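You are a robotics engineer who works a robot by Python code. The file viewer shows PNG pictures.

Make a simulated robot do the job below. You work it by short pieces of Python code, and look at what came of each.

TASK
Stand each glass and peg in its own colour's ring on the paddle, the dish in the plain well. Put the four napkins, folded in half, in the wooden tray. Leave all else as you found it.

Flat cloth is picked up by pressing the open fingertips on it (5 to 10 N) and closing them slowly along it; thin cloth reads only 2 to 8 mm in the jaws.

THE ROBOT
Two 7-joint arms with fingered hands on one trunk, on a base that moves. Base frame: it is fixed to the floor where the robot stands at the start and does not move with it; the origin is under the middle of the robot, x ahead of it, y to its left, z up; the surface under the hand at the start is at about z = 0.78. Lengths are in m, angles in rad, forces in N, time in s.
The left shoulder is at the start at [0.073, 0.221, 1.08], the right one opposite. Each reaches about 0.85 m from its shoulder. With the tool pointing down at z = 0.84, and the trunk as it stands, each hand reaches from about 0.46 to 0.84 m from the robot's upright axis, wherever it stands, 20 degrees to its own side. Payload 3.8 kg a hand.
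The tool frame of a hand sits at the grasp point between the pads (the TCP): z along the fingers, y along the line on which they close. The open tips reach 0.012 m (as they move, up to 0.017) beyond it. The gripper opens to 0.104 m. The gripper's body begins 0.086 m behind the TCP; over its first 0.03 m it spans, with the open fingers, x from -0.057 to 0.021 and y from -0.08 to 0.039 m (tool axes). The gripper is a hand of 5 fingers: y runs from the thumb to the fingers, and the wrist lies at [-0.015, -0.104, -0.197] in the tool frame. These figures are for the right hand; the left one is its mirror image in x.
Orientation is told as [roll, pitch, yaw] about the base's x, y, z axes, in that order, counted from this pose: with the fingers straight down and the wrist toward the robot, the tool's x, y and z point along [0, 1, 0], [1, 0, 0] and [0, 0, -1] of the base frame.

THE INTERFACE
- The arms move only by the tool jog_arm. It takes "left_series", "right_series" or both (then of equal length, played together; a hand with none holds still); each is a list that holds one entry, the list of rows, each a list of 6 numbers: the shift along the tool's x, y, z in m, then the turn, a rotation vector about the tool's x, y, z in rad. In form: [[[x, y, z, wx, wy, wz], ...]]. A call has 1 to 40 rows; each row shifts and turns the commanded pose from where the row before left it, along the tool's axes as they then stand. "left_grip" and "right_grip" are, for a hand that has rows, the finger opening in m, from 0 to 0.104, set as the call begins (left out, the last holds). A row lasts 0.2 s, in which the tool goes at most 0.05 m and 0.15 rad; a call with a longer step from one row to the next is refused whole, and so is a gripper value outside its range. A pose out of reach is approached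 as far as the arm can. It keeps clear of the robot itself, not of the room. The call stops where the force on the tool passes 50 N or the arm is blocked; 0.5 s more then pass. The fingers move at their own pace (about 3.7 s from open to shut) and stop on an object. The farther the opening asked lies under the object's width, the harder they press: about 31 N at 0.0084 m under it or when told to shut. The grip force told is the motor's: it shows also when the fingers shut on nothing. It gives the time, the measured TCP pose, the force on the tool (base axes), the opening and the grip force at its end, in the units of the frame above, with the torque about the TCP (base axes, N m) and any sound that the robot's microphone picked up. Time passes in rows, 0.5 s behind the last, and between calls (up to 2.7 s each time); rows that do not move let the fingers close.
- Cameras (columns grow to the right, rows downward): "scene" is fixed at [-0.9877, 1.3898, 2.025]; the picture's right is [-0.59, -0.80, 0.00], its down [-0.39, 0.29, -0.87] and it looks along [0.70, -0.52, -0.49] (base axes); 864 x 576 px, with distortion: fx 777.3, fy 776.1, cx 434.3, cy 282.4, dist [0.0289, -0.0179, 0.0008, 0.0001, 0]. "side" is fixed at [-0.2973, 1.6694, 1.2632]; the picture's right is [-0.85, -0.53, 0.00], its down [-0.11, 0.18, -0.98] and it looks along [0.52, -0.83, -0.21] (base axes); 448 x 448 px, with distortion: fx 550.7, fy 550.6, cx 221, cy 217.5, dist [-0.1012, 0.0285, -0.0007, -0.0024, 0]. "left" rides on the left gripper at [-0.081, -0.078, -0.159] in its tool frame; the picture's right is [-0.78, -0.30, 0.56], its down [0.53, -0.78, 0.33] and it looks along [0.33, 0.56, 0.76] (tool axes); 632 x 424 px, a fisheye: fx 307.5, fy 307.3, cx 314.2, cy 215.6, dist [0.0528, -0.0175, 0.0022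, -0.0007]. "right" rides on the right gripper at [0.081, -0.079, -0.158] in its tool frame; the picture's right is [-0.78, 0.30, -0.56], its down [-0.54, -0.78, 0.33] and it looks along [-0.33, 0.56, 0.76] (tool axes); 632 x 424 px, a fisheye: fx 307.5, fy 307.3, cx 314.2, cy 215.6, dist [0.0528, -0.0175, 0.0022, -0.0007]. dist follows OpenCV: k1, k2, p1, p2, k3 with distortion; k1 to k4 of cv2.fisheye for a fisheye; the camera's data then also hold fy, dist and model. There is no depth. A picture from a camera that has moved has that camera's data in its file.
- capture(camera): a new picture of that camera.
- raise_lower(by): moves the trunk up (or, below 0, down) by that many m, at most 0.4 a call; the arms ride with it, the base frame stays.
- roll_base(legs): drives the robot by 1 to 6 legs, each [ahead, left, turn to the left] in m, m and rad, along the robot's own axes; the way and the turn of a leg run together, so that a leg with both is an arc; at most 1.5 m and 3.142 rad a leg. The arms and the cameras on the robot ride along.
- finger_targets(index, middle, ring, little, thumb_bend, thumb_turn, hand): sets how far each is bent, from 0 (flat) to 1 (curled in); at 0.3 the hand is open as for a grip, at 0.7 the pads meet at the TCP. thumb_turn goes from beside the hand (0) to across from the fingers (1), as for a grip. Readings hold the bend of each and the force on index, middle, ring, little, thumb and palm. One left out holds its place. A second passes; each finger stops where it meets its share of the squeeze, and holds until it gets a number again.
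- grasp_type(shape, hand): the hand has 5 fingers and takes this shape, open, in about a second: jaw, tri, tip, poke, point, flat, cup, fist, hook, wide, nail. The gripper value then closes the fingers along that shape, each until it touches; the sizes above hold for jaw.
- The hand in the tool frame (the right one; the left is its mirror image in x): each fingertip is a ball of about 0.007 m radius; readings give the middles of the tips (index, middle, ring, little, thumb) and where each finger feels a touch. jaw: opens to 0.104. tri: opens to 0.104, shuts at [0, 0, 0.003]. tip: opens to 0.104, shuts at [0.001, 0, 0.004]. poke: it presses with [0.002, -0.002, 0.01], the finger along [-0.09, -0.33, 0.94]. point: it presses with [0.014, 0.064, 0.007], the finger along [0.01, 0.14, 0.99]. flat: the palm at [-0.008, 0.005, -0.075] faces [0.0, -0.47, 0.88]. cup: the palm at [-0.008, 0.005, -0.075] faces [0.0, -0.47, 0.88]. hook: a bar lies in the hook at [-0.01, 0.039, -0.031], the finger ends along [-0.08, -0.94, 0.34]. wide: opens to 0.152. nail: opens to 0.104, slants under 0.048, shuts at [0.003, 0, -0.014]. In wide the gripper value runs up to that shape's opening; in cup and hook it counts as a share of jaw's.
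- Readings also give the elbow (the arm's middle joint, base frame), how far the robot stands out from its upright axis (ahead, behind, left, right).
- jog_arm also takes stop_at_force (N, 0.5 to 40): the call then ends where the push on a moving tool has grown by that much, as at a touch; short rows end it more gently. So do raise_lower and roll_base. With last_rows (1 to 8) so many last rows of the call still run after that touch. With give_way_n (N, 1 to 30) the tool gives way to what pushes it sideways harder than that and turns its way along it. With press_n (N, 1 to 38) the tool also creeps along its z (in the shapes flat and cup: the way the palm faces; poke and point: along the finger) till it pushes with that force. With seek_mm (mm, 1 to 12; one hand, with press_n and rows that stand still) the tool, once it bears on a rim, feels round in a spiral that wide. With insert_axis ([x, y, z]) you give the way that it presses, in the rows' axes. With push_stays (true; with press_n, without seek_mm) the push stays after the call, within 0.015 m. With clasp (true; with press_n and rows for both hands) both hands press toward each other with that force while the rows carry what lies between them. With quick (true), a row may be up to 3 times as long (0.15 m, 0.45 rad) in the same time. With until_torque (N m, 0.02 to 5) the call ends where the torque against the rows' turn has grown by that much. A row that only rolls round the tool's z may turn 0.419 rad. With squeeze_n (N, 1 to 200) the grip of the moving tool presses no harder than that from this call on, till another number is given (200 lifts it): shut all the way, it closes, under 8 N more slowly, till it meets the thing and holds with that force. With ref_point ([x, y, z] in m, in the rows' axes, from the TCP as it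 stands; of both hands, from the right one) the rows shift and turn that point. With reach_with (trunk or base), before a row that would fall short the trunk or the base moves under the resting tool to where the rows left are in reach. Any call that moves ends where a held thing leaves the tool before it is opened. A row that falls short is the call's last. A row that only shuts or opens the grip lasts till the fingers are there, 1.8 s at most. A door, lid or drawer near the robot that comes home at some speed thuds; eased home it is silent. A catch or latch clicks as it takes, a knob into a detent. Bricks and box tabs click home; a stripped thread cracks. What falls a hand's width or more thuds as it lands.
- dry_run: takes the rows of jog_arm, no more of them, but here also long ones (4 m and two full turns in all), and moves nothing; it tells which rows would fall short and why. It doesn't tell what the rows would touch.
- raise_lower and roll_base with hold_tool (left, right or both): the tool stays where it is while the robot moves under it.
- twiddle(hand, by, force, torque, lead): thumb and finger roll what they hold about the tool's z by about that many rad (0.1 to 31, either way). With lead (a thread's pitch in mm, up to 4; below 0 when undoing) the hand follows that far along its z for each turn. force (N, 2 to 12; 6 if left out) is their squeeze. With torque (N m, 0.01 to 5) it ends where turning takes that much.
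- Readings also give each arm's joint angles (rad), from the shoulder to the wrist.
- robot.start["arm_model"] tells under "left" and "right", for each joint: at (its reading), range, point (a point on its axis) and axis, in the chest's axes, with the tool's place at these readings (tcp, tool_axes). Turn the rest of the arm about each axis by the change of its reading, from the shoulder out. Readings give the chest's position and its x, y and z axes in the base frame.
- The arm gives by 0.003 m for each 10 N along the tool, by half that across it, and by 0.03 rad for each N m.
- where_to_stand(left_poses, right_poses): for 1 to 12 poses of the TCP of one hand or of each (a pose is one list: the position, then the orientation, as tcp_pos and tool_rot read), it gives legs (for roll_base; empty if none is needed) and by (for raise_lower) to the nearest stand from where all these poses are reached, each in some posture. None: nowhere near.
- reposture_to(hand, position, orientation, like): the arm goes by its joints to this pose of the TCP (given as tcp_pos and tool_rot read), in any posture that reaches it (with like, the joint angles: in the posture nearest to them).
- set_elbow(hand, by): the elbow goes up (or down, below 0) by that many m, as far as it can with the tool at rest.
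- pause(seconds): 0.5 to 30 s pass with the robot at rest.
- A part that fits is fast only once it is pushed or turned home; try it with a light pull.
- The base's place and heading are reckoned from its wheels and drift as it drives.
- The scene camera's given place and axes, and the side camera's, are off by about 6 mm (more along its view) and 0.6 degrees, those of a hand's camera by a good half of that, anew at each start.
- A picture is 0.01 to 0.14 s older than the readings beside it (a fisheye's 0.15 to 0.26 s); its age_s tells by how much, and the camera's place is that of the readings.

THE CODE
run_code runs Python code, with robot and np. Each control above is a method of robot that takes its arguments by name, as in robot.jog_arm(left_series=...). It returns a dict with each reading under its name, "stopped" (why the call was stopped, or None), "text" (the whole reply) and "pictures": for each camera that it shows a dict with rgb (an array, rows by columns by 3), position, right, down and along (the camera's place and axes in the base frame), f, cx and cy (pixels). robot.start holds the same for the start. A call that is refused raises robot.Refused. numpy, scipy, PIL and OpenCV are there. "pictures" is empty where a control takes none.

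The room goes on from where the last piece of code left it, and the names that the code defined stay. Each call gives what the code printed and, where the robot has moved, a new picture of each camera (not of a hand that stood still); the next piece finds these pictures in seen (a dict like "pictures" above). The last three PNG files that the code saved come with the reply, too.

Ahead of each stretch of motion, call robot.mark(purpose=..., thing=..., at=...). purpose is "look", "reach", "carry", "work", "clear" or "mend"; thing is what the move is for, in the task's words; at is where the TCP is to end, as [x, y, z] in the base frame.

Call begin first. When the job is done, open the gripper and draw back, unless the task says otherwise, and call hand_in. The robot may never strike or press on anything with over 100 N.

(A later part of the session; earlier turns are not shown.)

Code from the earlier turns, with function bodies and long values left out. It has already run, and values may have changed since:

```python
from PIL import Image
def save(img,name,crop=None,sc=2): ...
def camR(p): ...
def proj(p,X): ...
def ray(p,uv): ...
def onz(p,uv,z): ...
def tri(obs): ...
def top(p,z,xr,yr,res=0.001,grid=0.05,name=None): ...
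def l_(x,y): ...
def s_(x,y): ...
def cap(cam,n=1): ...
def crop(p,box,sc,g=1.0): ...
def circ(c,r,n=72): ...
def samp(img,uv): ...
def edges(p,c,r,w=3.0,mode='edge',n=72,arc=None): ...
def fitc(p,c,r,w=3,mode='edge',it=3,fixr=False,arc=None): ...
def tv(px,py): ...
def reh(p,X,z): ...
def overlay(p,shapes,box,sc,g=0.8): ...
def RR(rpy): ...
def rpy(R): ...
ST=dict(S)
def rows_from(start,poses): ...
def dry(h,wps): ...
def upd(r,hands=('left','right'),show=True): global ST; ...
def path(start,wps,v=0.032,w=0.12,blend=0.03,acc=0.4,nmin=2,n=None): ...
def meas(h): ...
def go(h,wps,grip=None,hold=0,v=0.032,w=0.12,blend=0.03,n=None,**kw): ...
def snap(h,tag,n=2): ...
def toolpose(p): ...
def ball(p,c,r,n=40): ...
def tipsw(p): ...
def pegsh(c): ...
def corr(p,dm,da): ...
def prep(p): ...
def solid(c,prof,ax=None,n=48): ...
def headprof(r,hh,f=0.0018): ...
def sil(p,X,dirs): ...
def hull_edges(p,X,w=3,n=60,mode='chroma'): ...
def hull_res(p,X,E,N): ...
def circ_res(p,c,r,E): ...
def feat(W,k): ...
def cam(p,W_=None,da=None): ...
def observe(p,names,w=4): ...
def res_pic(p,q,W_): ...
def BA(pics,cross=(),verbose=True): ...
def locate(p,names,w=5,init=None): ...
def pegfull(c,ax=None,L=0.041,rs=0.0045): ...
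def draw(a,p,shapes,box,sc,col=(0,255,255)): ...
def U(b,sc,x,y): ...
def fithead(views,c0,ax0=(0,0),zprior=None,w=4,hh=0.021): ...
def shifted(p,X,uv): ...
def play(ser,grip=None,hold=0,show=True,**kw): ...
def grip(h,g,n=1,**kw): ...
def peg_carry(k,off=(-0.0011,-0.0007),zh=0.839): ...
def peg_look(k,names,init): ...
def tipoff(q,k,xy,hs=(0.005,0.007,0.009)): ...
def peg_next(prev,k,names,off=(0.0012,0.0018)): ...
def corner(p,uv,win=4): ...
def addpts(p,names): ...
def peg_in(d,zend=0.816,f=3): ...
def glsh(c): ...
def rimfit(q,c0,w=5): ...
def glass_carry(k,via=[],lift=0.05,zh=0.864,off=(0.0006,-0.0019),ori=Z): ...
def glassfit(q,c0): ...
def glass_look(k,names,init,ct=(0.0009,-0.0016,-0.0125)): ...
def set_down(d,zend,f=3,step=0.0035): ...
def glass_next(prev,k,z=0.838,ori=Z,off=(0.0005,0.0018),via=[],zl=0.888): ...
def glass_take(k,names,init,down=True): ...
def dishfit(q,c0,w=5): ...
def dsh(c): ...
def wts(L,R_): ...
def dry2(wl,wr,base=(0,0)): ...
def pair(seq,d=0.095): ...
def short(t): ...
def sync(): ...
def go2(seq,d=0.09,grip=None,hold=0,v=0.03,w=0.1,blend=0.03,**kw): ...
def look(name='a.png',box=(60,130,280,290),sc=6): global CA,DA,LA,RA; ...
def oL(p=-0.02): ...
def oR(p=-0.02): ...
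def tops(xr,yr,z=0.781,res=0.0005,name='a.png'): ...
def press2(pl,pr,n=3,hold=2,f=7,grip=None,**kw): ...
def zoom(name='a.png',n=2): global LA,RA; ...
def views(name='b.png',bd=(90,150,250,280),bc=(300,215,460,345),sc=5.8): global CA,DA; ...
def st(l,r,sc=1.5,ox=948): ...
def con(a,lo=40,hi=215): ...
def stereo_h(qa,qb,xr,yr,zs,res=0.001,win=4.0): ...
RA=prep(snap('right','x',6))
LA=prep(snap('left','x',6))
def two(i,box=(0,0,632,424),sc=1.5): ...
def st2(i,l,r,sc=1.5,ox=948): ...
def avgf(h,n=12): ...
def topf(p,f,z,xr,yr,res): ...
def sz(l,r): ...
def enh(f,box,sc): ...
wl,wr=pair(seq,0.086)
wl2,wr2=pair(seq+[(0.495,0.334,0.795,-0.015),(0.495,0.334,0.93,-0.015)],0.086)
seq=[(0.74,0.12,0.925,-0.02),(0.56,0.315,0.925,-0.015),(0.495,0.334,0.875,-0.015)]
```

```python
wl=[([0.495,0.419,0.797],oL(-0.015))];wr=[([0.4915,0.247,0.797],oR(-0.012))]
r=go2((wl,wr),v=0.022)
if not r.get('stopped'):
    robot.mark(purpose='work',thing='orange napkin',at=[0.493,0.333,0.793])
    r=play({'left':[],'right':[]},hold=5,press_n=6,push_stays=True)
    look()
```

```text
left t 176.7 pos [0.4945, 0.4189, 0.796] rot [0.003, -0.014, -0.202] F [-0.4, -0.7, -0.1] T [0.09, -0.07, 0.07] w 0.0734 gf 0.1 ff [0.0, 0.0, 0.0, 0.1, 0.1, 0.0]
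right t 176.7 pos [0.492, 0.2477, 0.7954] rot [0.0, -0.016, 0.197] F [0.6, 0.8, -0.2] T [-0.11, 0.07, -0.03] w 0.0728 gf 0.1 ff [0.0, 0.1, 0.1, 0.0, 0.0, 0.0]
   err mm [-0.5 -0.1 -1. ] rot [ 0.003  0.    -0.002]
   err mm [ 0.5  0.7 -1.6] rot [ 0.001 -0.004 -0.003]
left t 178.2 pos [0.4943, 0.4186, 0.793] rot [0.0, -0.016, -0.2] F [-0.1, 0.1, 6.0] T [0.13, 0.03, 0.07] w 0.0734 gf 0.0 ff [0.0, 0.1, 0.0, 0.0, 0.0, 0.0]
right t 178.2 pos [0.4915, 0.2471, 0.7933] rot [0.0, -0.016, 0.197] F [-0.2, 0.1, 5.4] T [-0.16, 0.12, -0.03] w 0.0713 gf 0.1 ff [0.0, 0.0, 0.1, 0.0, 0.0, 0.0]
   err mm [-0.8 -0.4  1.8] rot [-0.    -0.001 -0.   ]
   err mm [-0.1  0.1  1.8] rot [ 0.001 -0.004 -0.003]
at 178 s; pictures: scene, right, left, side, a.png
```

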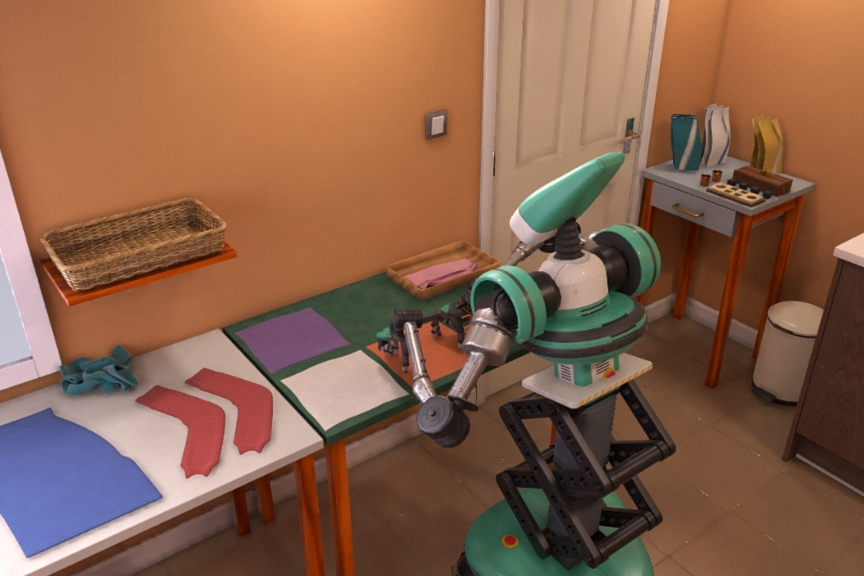

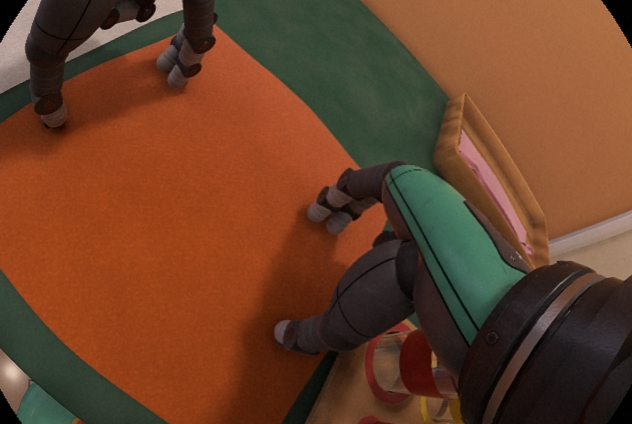

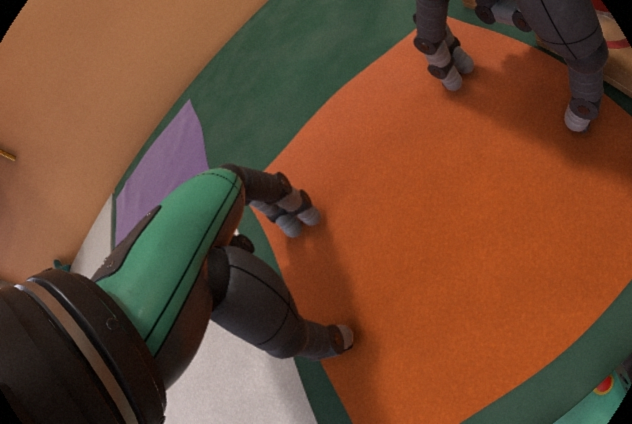

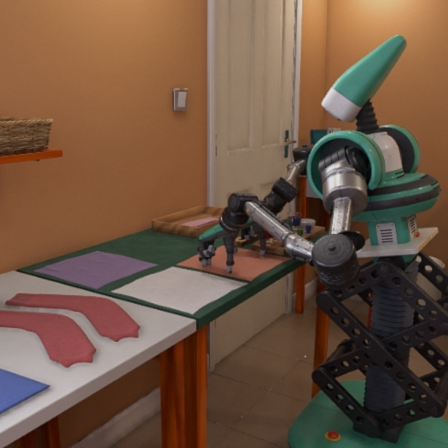

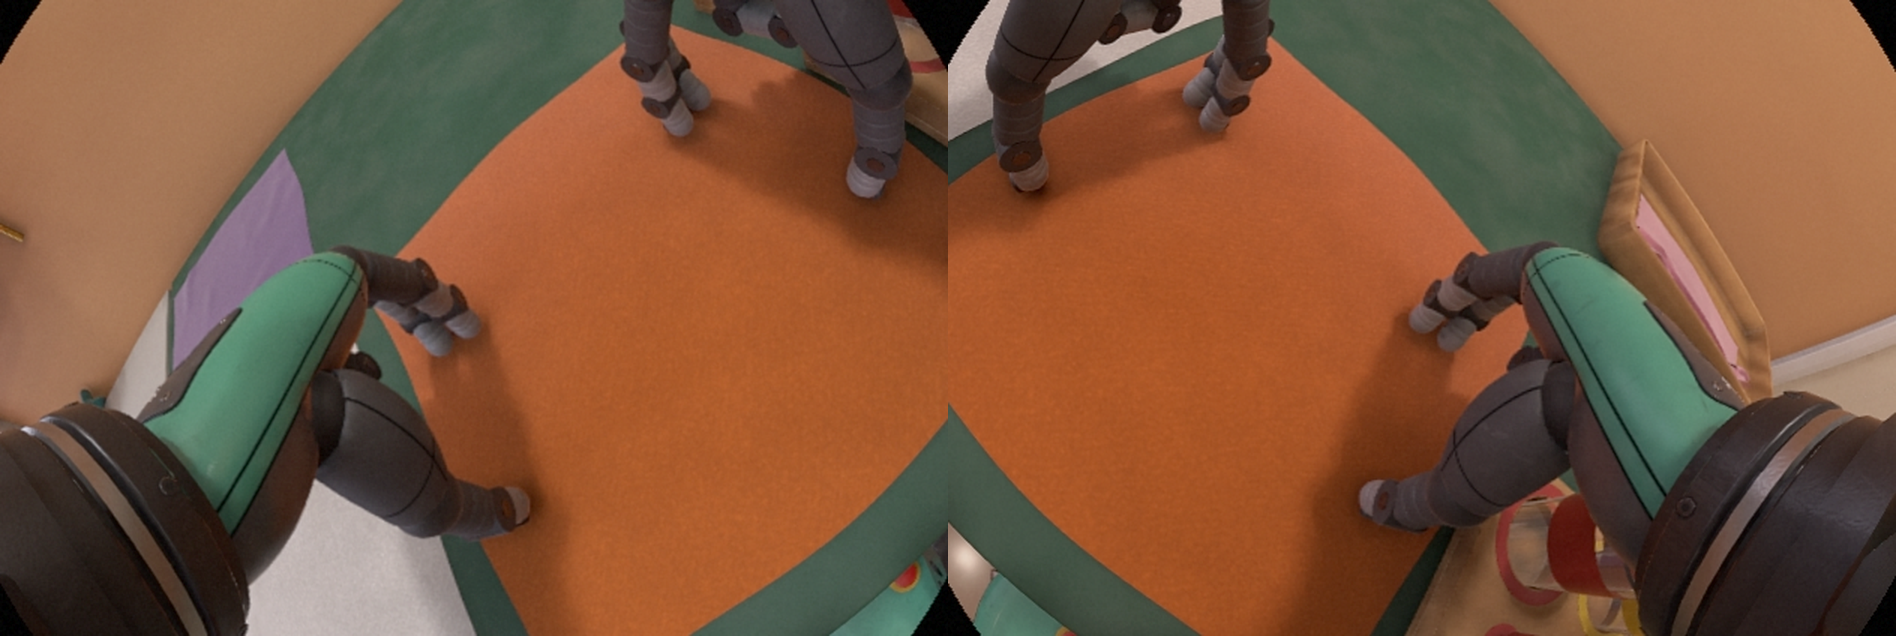

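```python
r=press2(oL(-0.015),oR(-0.012),n=1,hold=6,f=6,grip=0.04,push_stays=True)
look()
```

```text
left t 180.9 pos [0.4952, 0.4186, 0.7927] rot [-0.002, -0.017, -0.2] F [1.7, 0.0, 6.2] T [0.05, -0.07, 0.09] w 0.0194 gf 0.7 ff [0.0, 0.0, 0.0, 0.0, 0.8, 0.1]
right t 180.9 pos [0.4928, 0.2469, 0.7932] rot [0.002, -0.019, 0.196] F [2.4, 0.3, 6.1] T [-0.01, -0.01, -0.05] w 0.0171 gf 0.5 ff [0.0, 0.0, 0.0, 0.0, 0.1, 0.0]
   err mm [ 0.1 -0.4  1.8] rot [-0.002 -0.002 -0.   ]
   err mm [ 1.2 -0.1  1.8] rot [ 0.003 -0.006 -0.004]
   left tips [[-0.0088, 0.0118, 0.0028], [0.0075, 0.0151, 0.0028], [0.0001, -0.0176, 0.0025]] touch [None, None, None, None, [-0.0037, -0.0197, 0.0112]]
   right tips [[0.0092, 0.0106, 0.0035], [-0.0093, 0.0128, 0.0027], [0.0006, -0.0139, 0.0014]] touch None
at 181 s; pictures: scene, right, left, side, a.png
```

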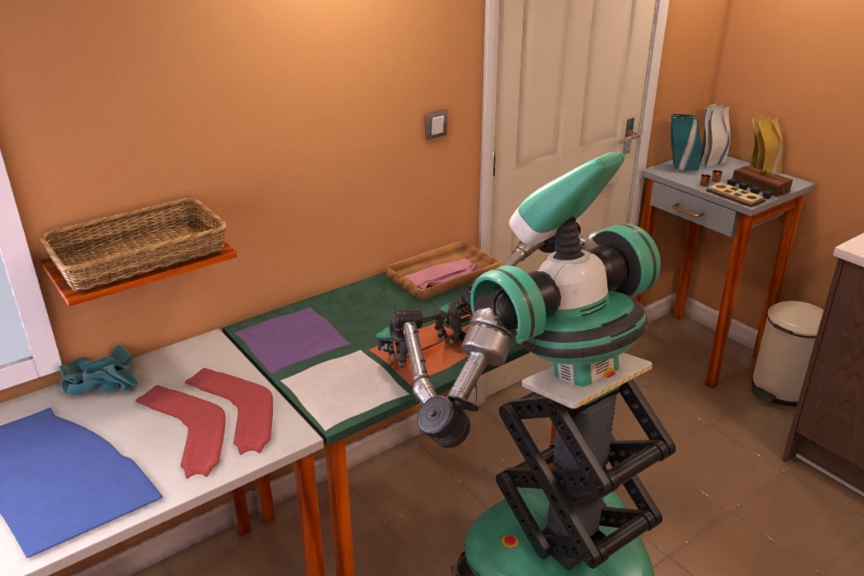

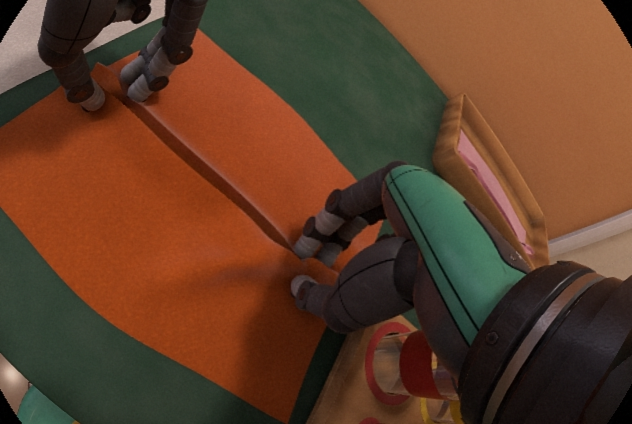

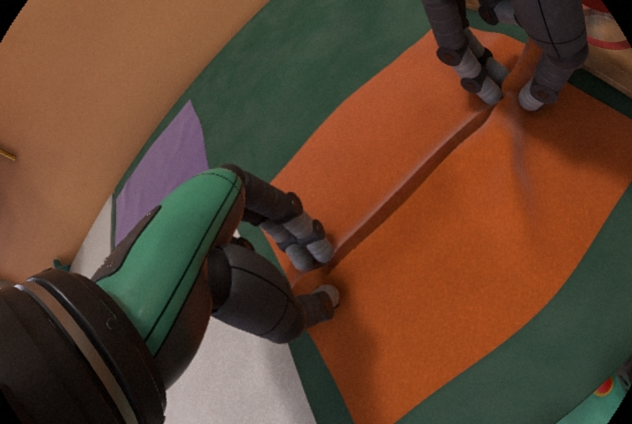

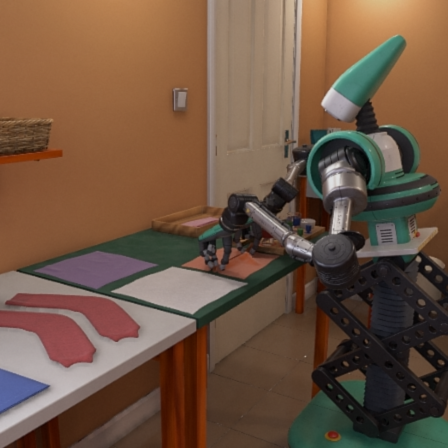

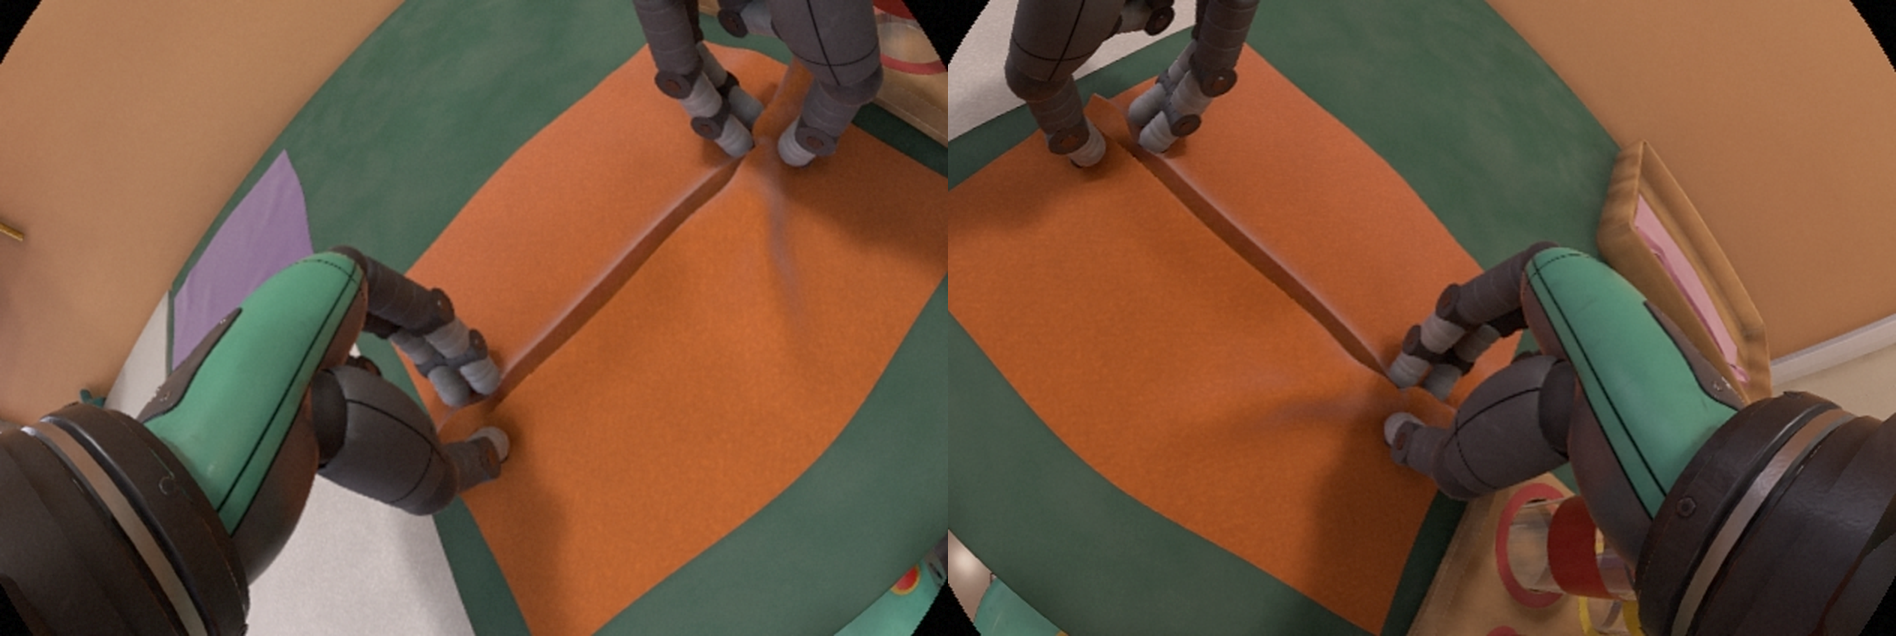

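```python
tops((0.34,0.66),(0.14,0.49),0.781,0.0004,'a.png')
Image.fromarray(np.hstack([crop(LA,(450,10,600,160),6,0.7),crop(RA,(30,20,180,170),6,0.7)])).save('b.png')
```

```text
at 181 s; pictures: a.png, b.png
```

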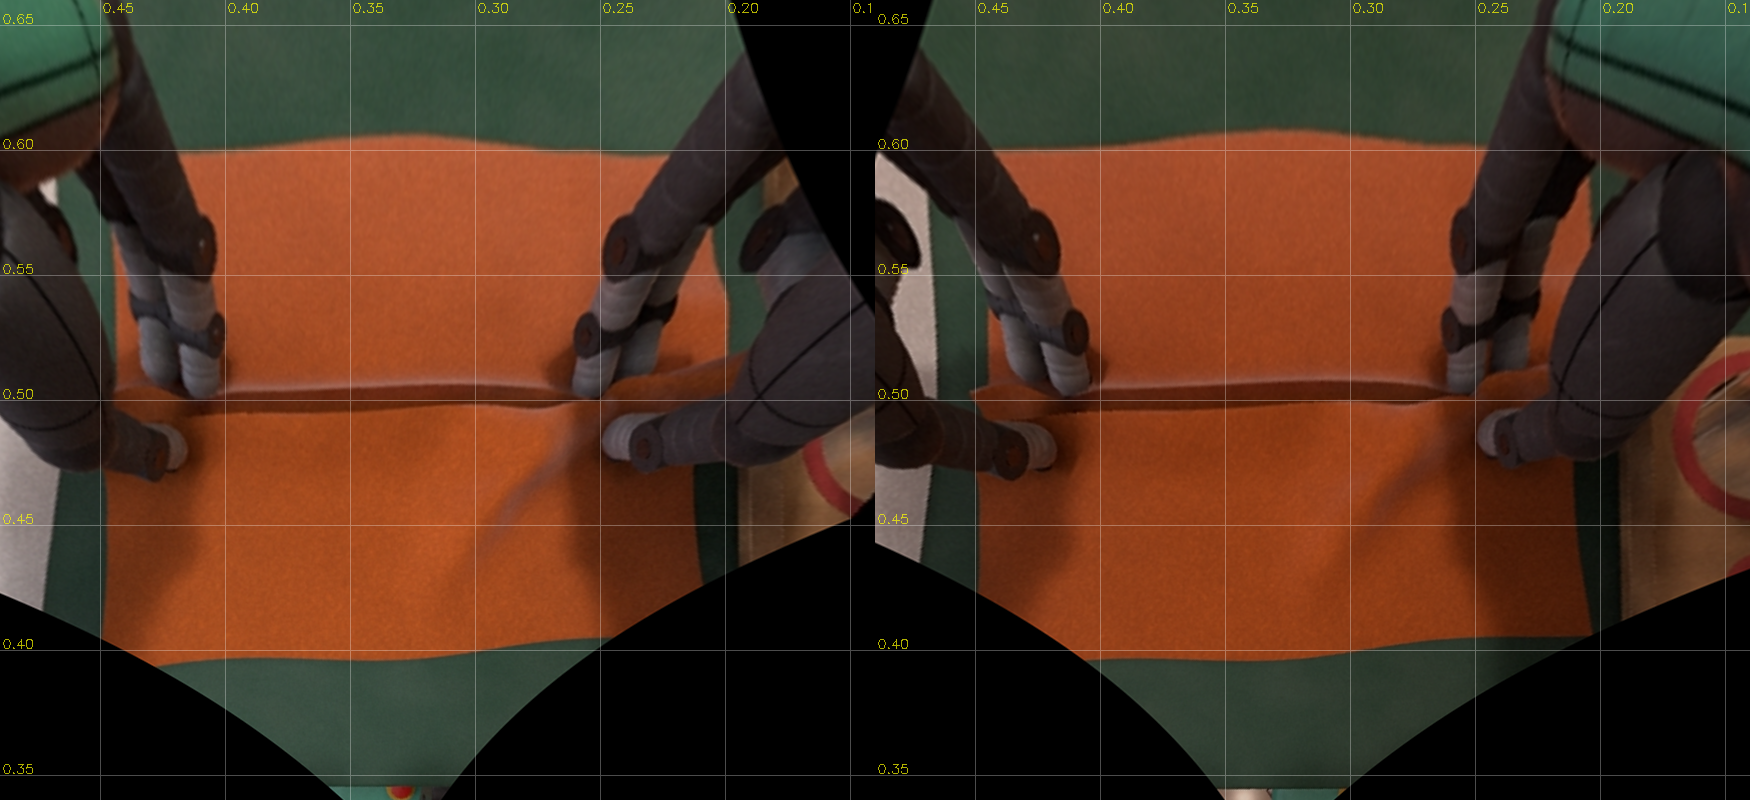

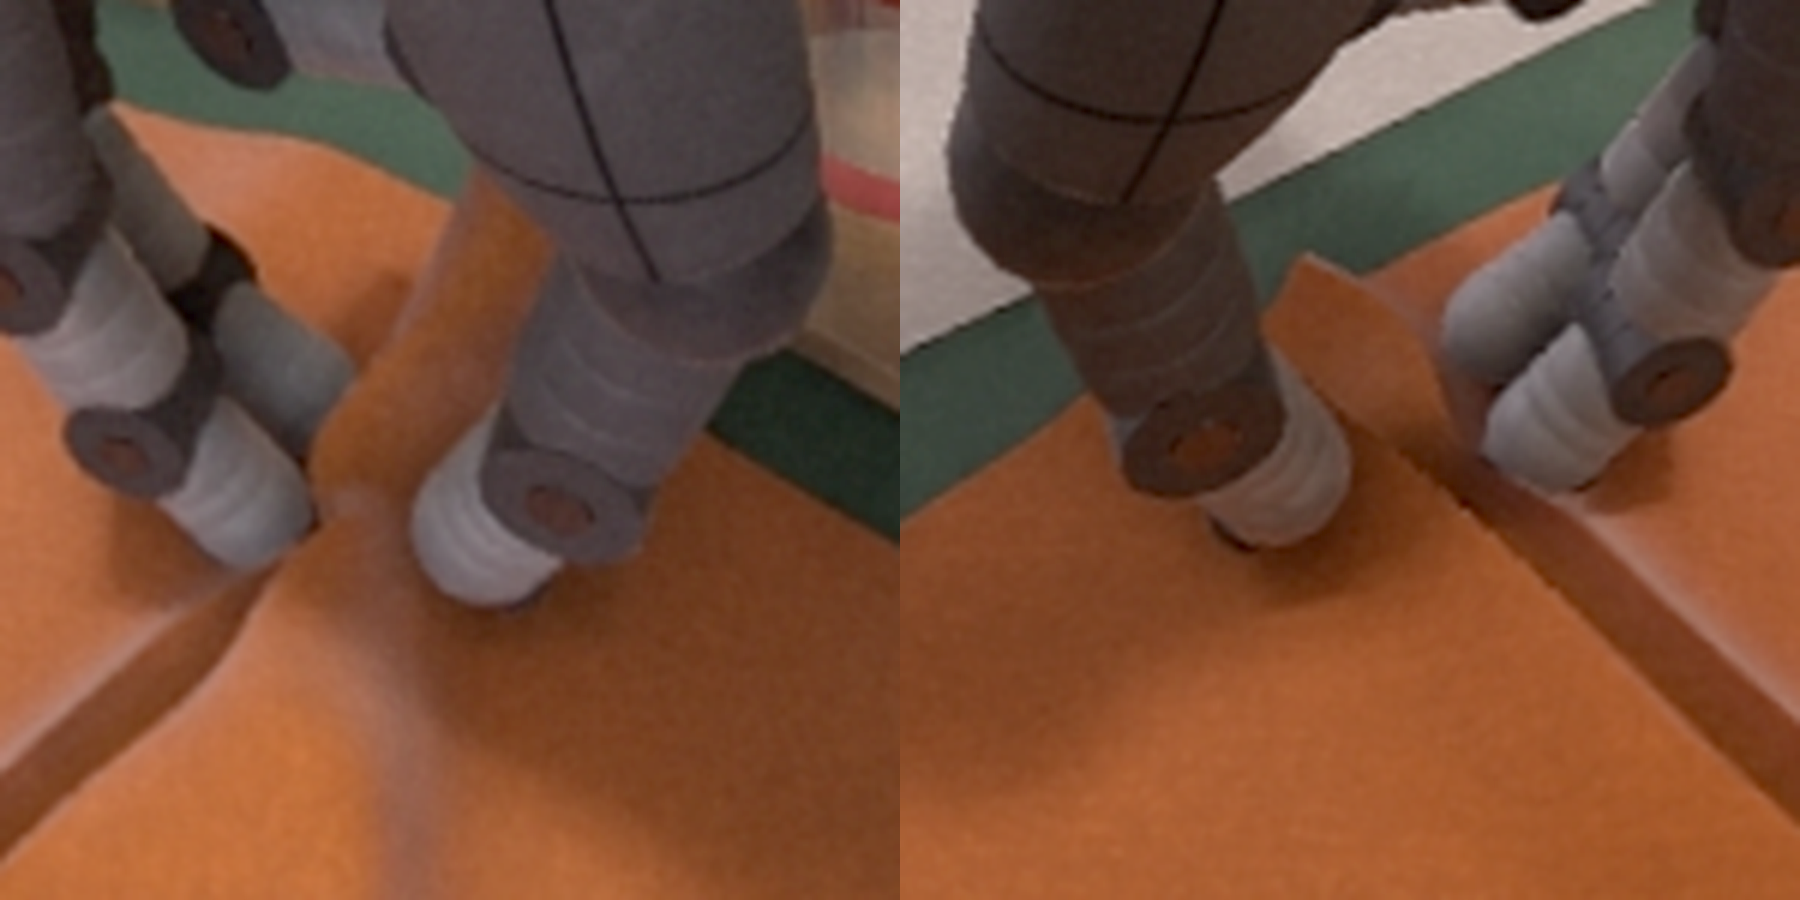

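```python
r=press2(oL(0.035),oR(0.05),n=1,hold=8,f=3,grip=0.0)
look()
tops((0.34,0.66),(0.14,0.49),0.781,0.0004,'b.png')
Image.fromarray(np.hstack([crop(LA,(450,10,600,160),6,0.7),crop(RA,(30,20,180,170),6,0.7)])).save('c.png')
```

```text
left t 183.2 pos [0.4938, 0.4181, 0.7941] rot [-0.002, 0.033, -0.201] F [0.0, -3.0, 3.9] T [-0.02, -0.05, 0.02] w 0.0006 gf 19.8 ff [0.0, 0.0, 0.0, 0.1, 0.0, 0.0]
right t 183.2 pos [0.4919, 0.248, 0.7942] rot [0.002, 0.046, 0.199] F [-0.1, 2.0, 2.3] T [-0.03, 0.01, -0.03] w 0.0014 gf 19.9 ff [0.0, 0.0, 0.0, 0.0, 0.0, 0.1]
   err mm [-1.4 -0.9  0.9] rot [-0.002 -0.002 -0.001]
   err mm [0.2 1.  0.9] rot [ 0.003 -0.004 -0.001]
   left tips [[-0.0062, 0.0062, 0.0037], [0.0087, 0.0007, 0.0013], [-0.0006, -0.0063, 0.0019]] touch None
   right tips [[0.0088, 0.0049, 0.0036], [-0.0105, 0.0025, 0.0031], [0.0006, -0.0063, 0.0018]] touch None
at 184 s; pictures: scene, right, left, side, a.png, b.png, c.png
```

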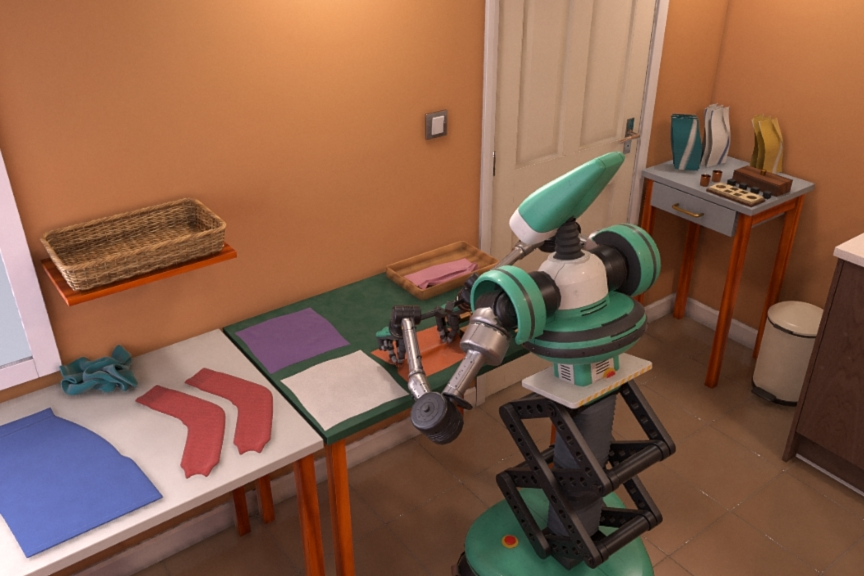

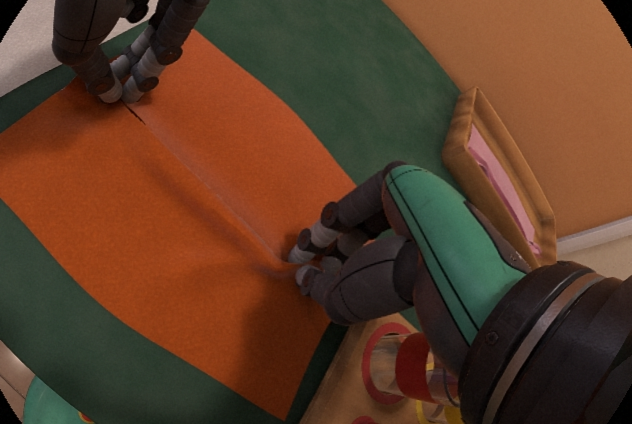

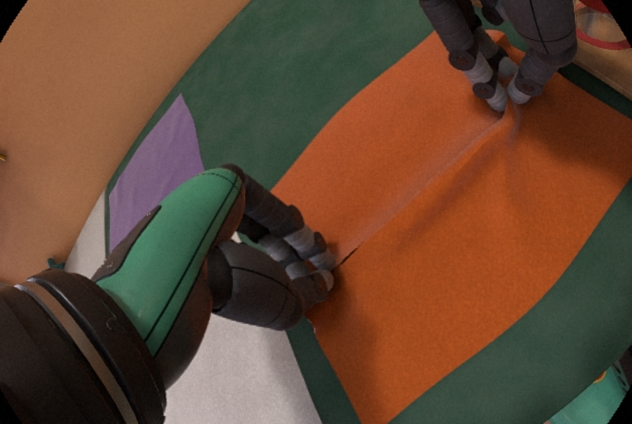

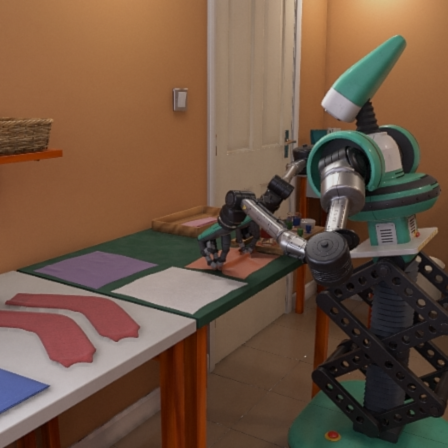

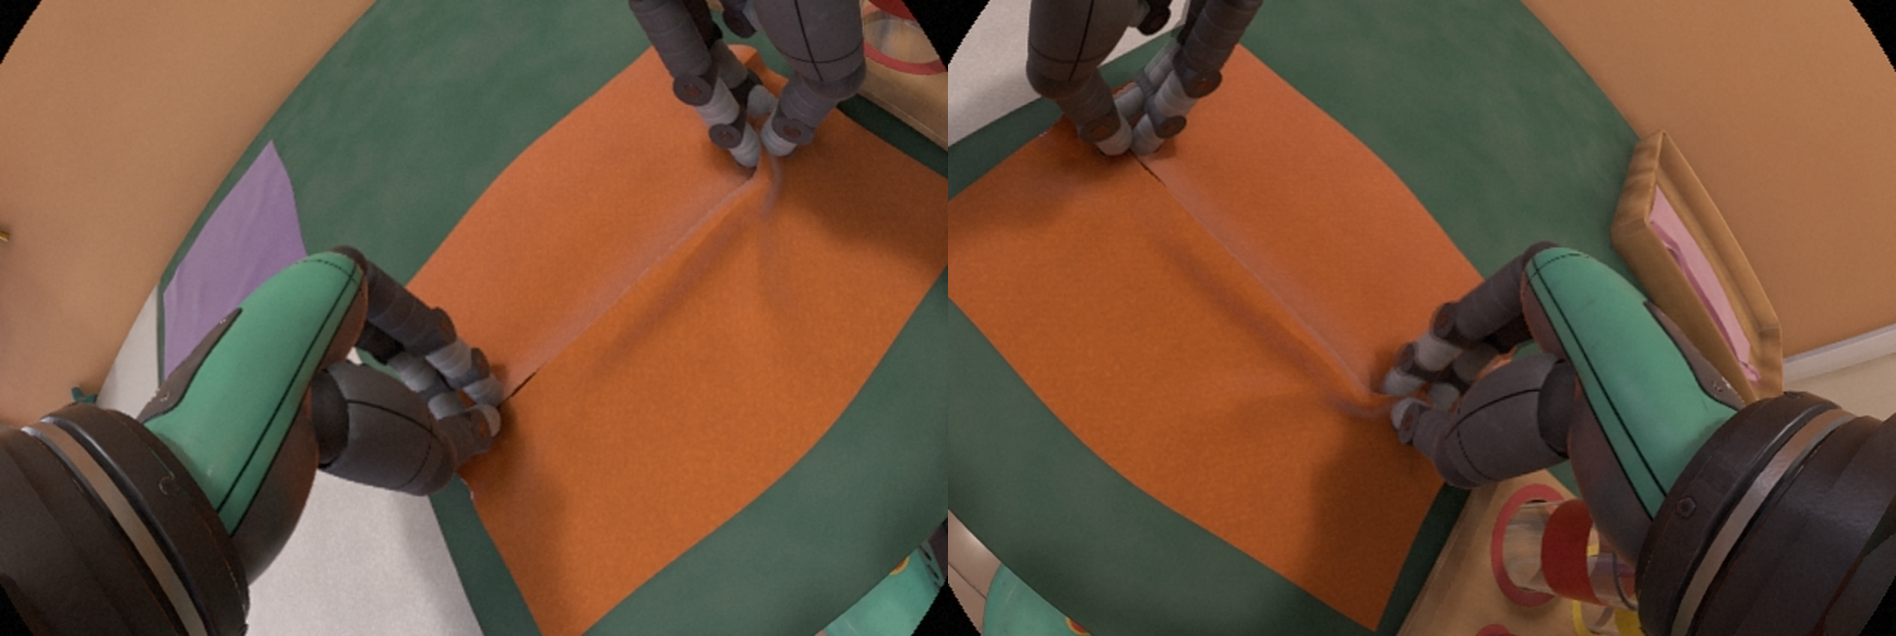

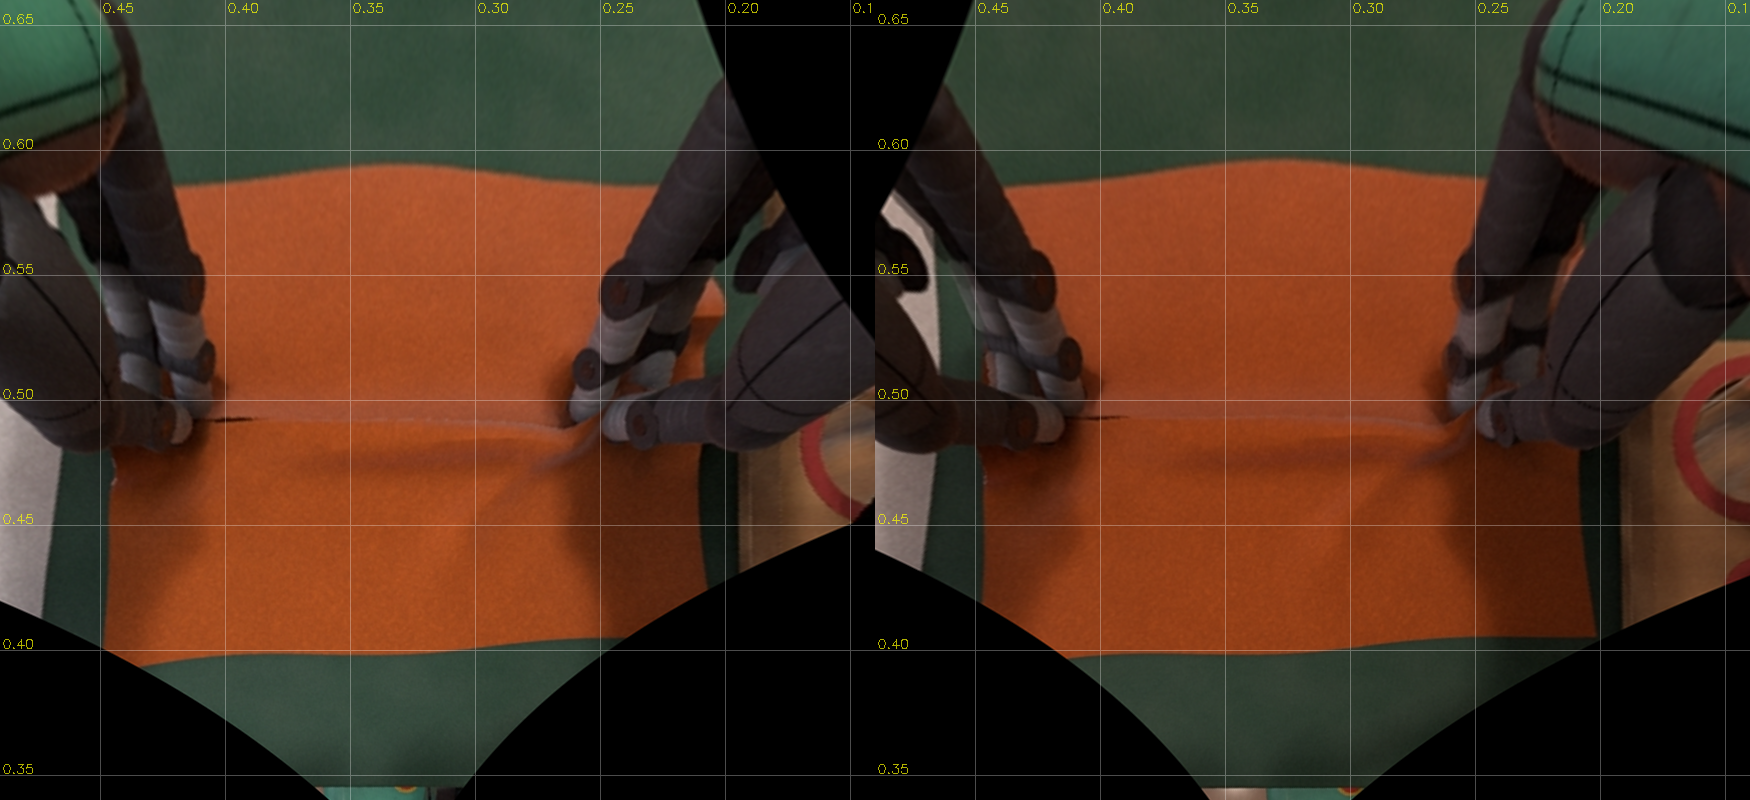

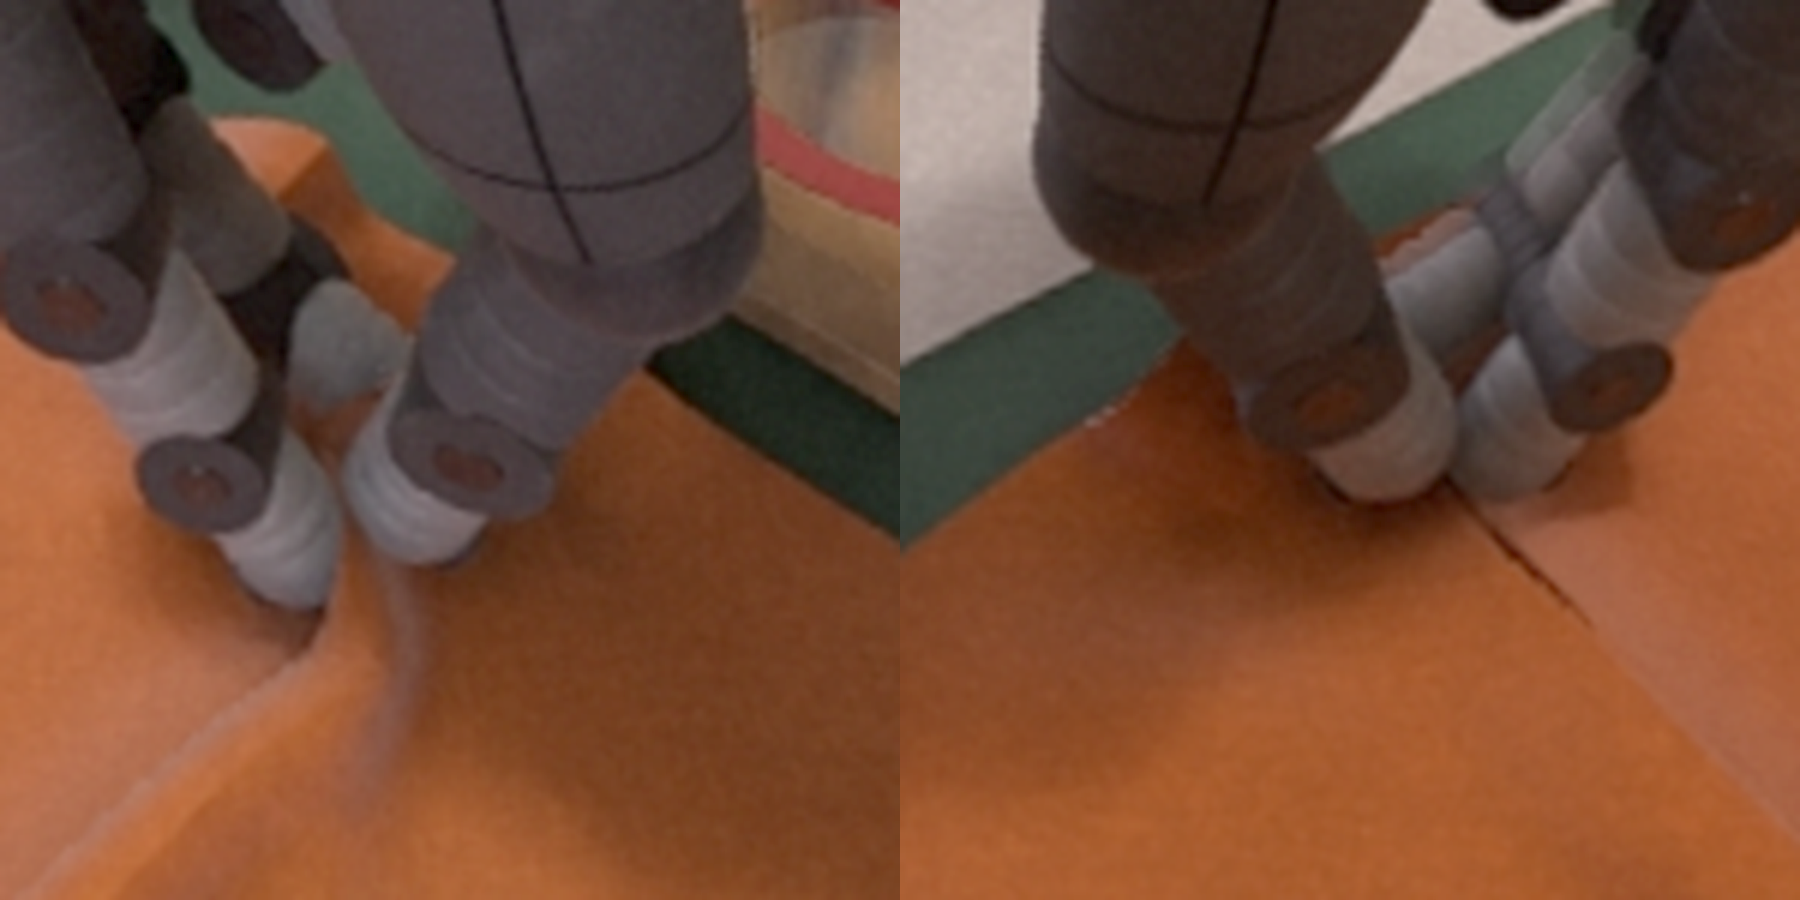

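```python
fl=avgf('left',8);fr=avgf('right',8)
def cz(f,box,sc,g=0.65): return crop({'rgb':f.astype(np.uint8)},box,sc,g)
Image.fromarray(np.hstack([cz(fl,(270,220,380,340),8),cz(fr,(85,40,195,160),8)])).save('a.png')
Image.fromarray(np.hstack([cz(fl,(450,20,560,140),8),cz(fr,(250,200,360,320),8)])).save('b.png')
```

```text
at 184 s; pictures: a.png, b.png
```

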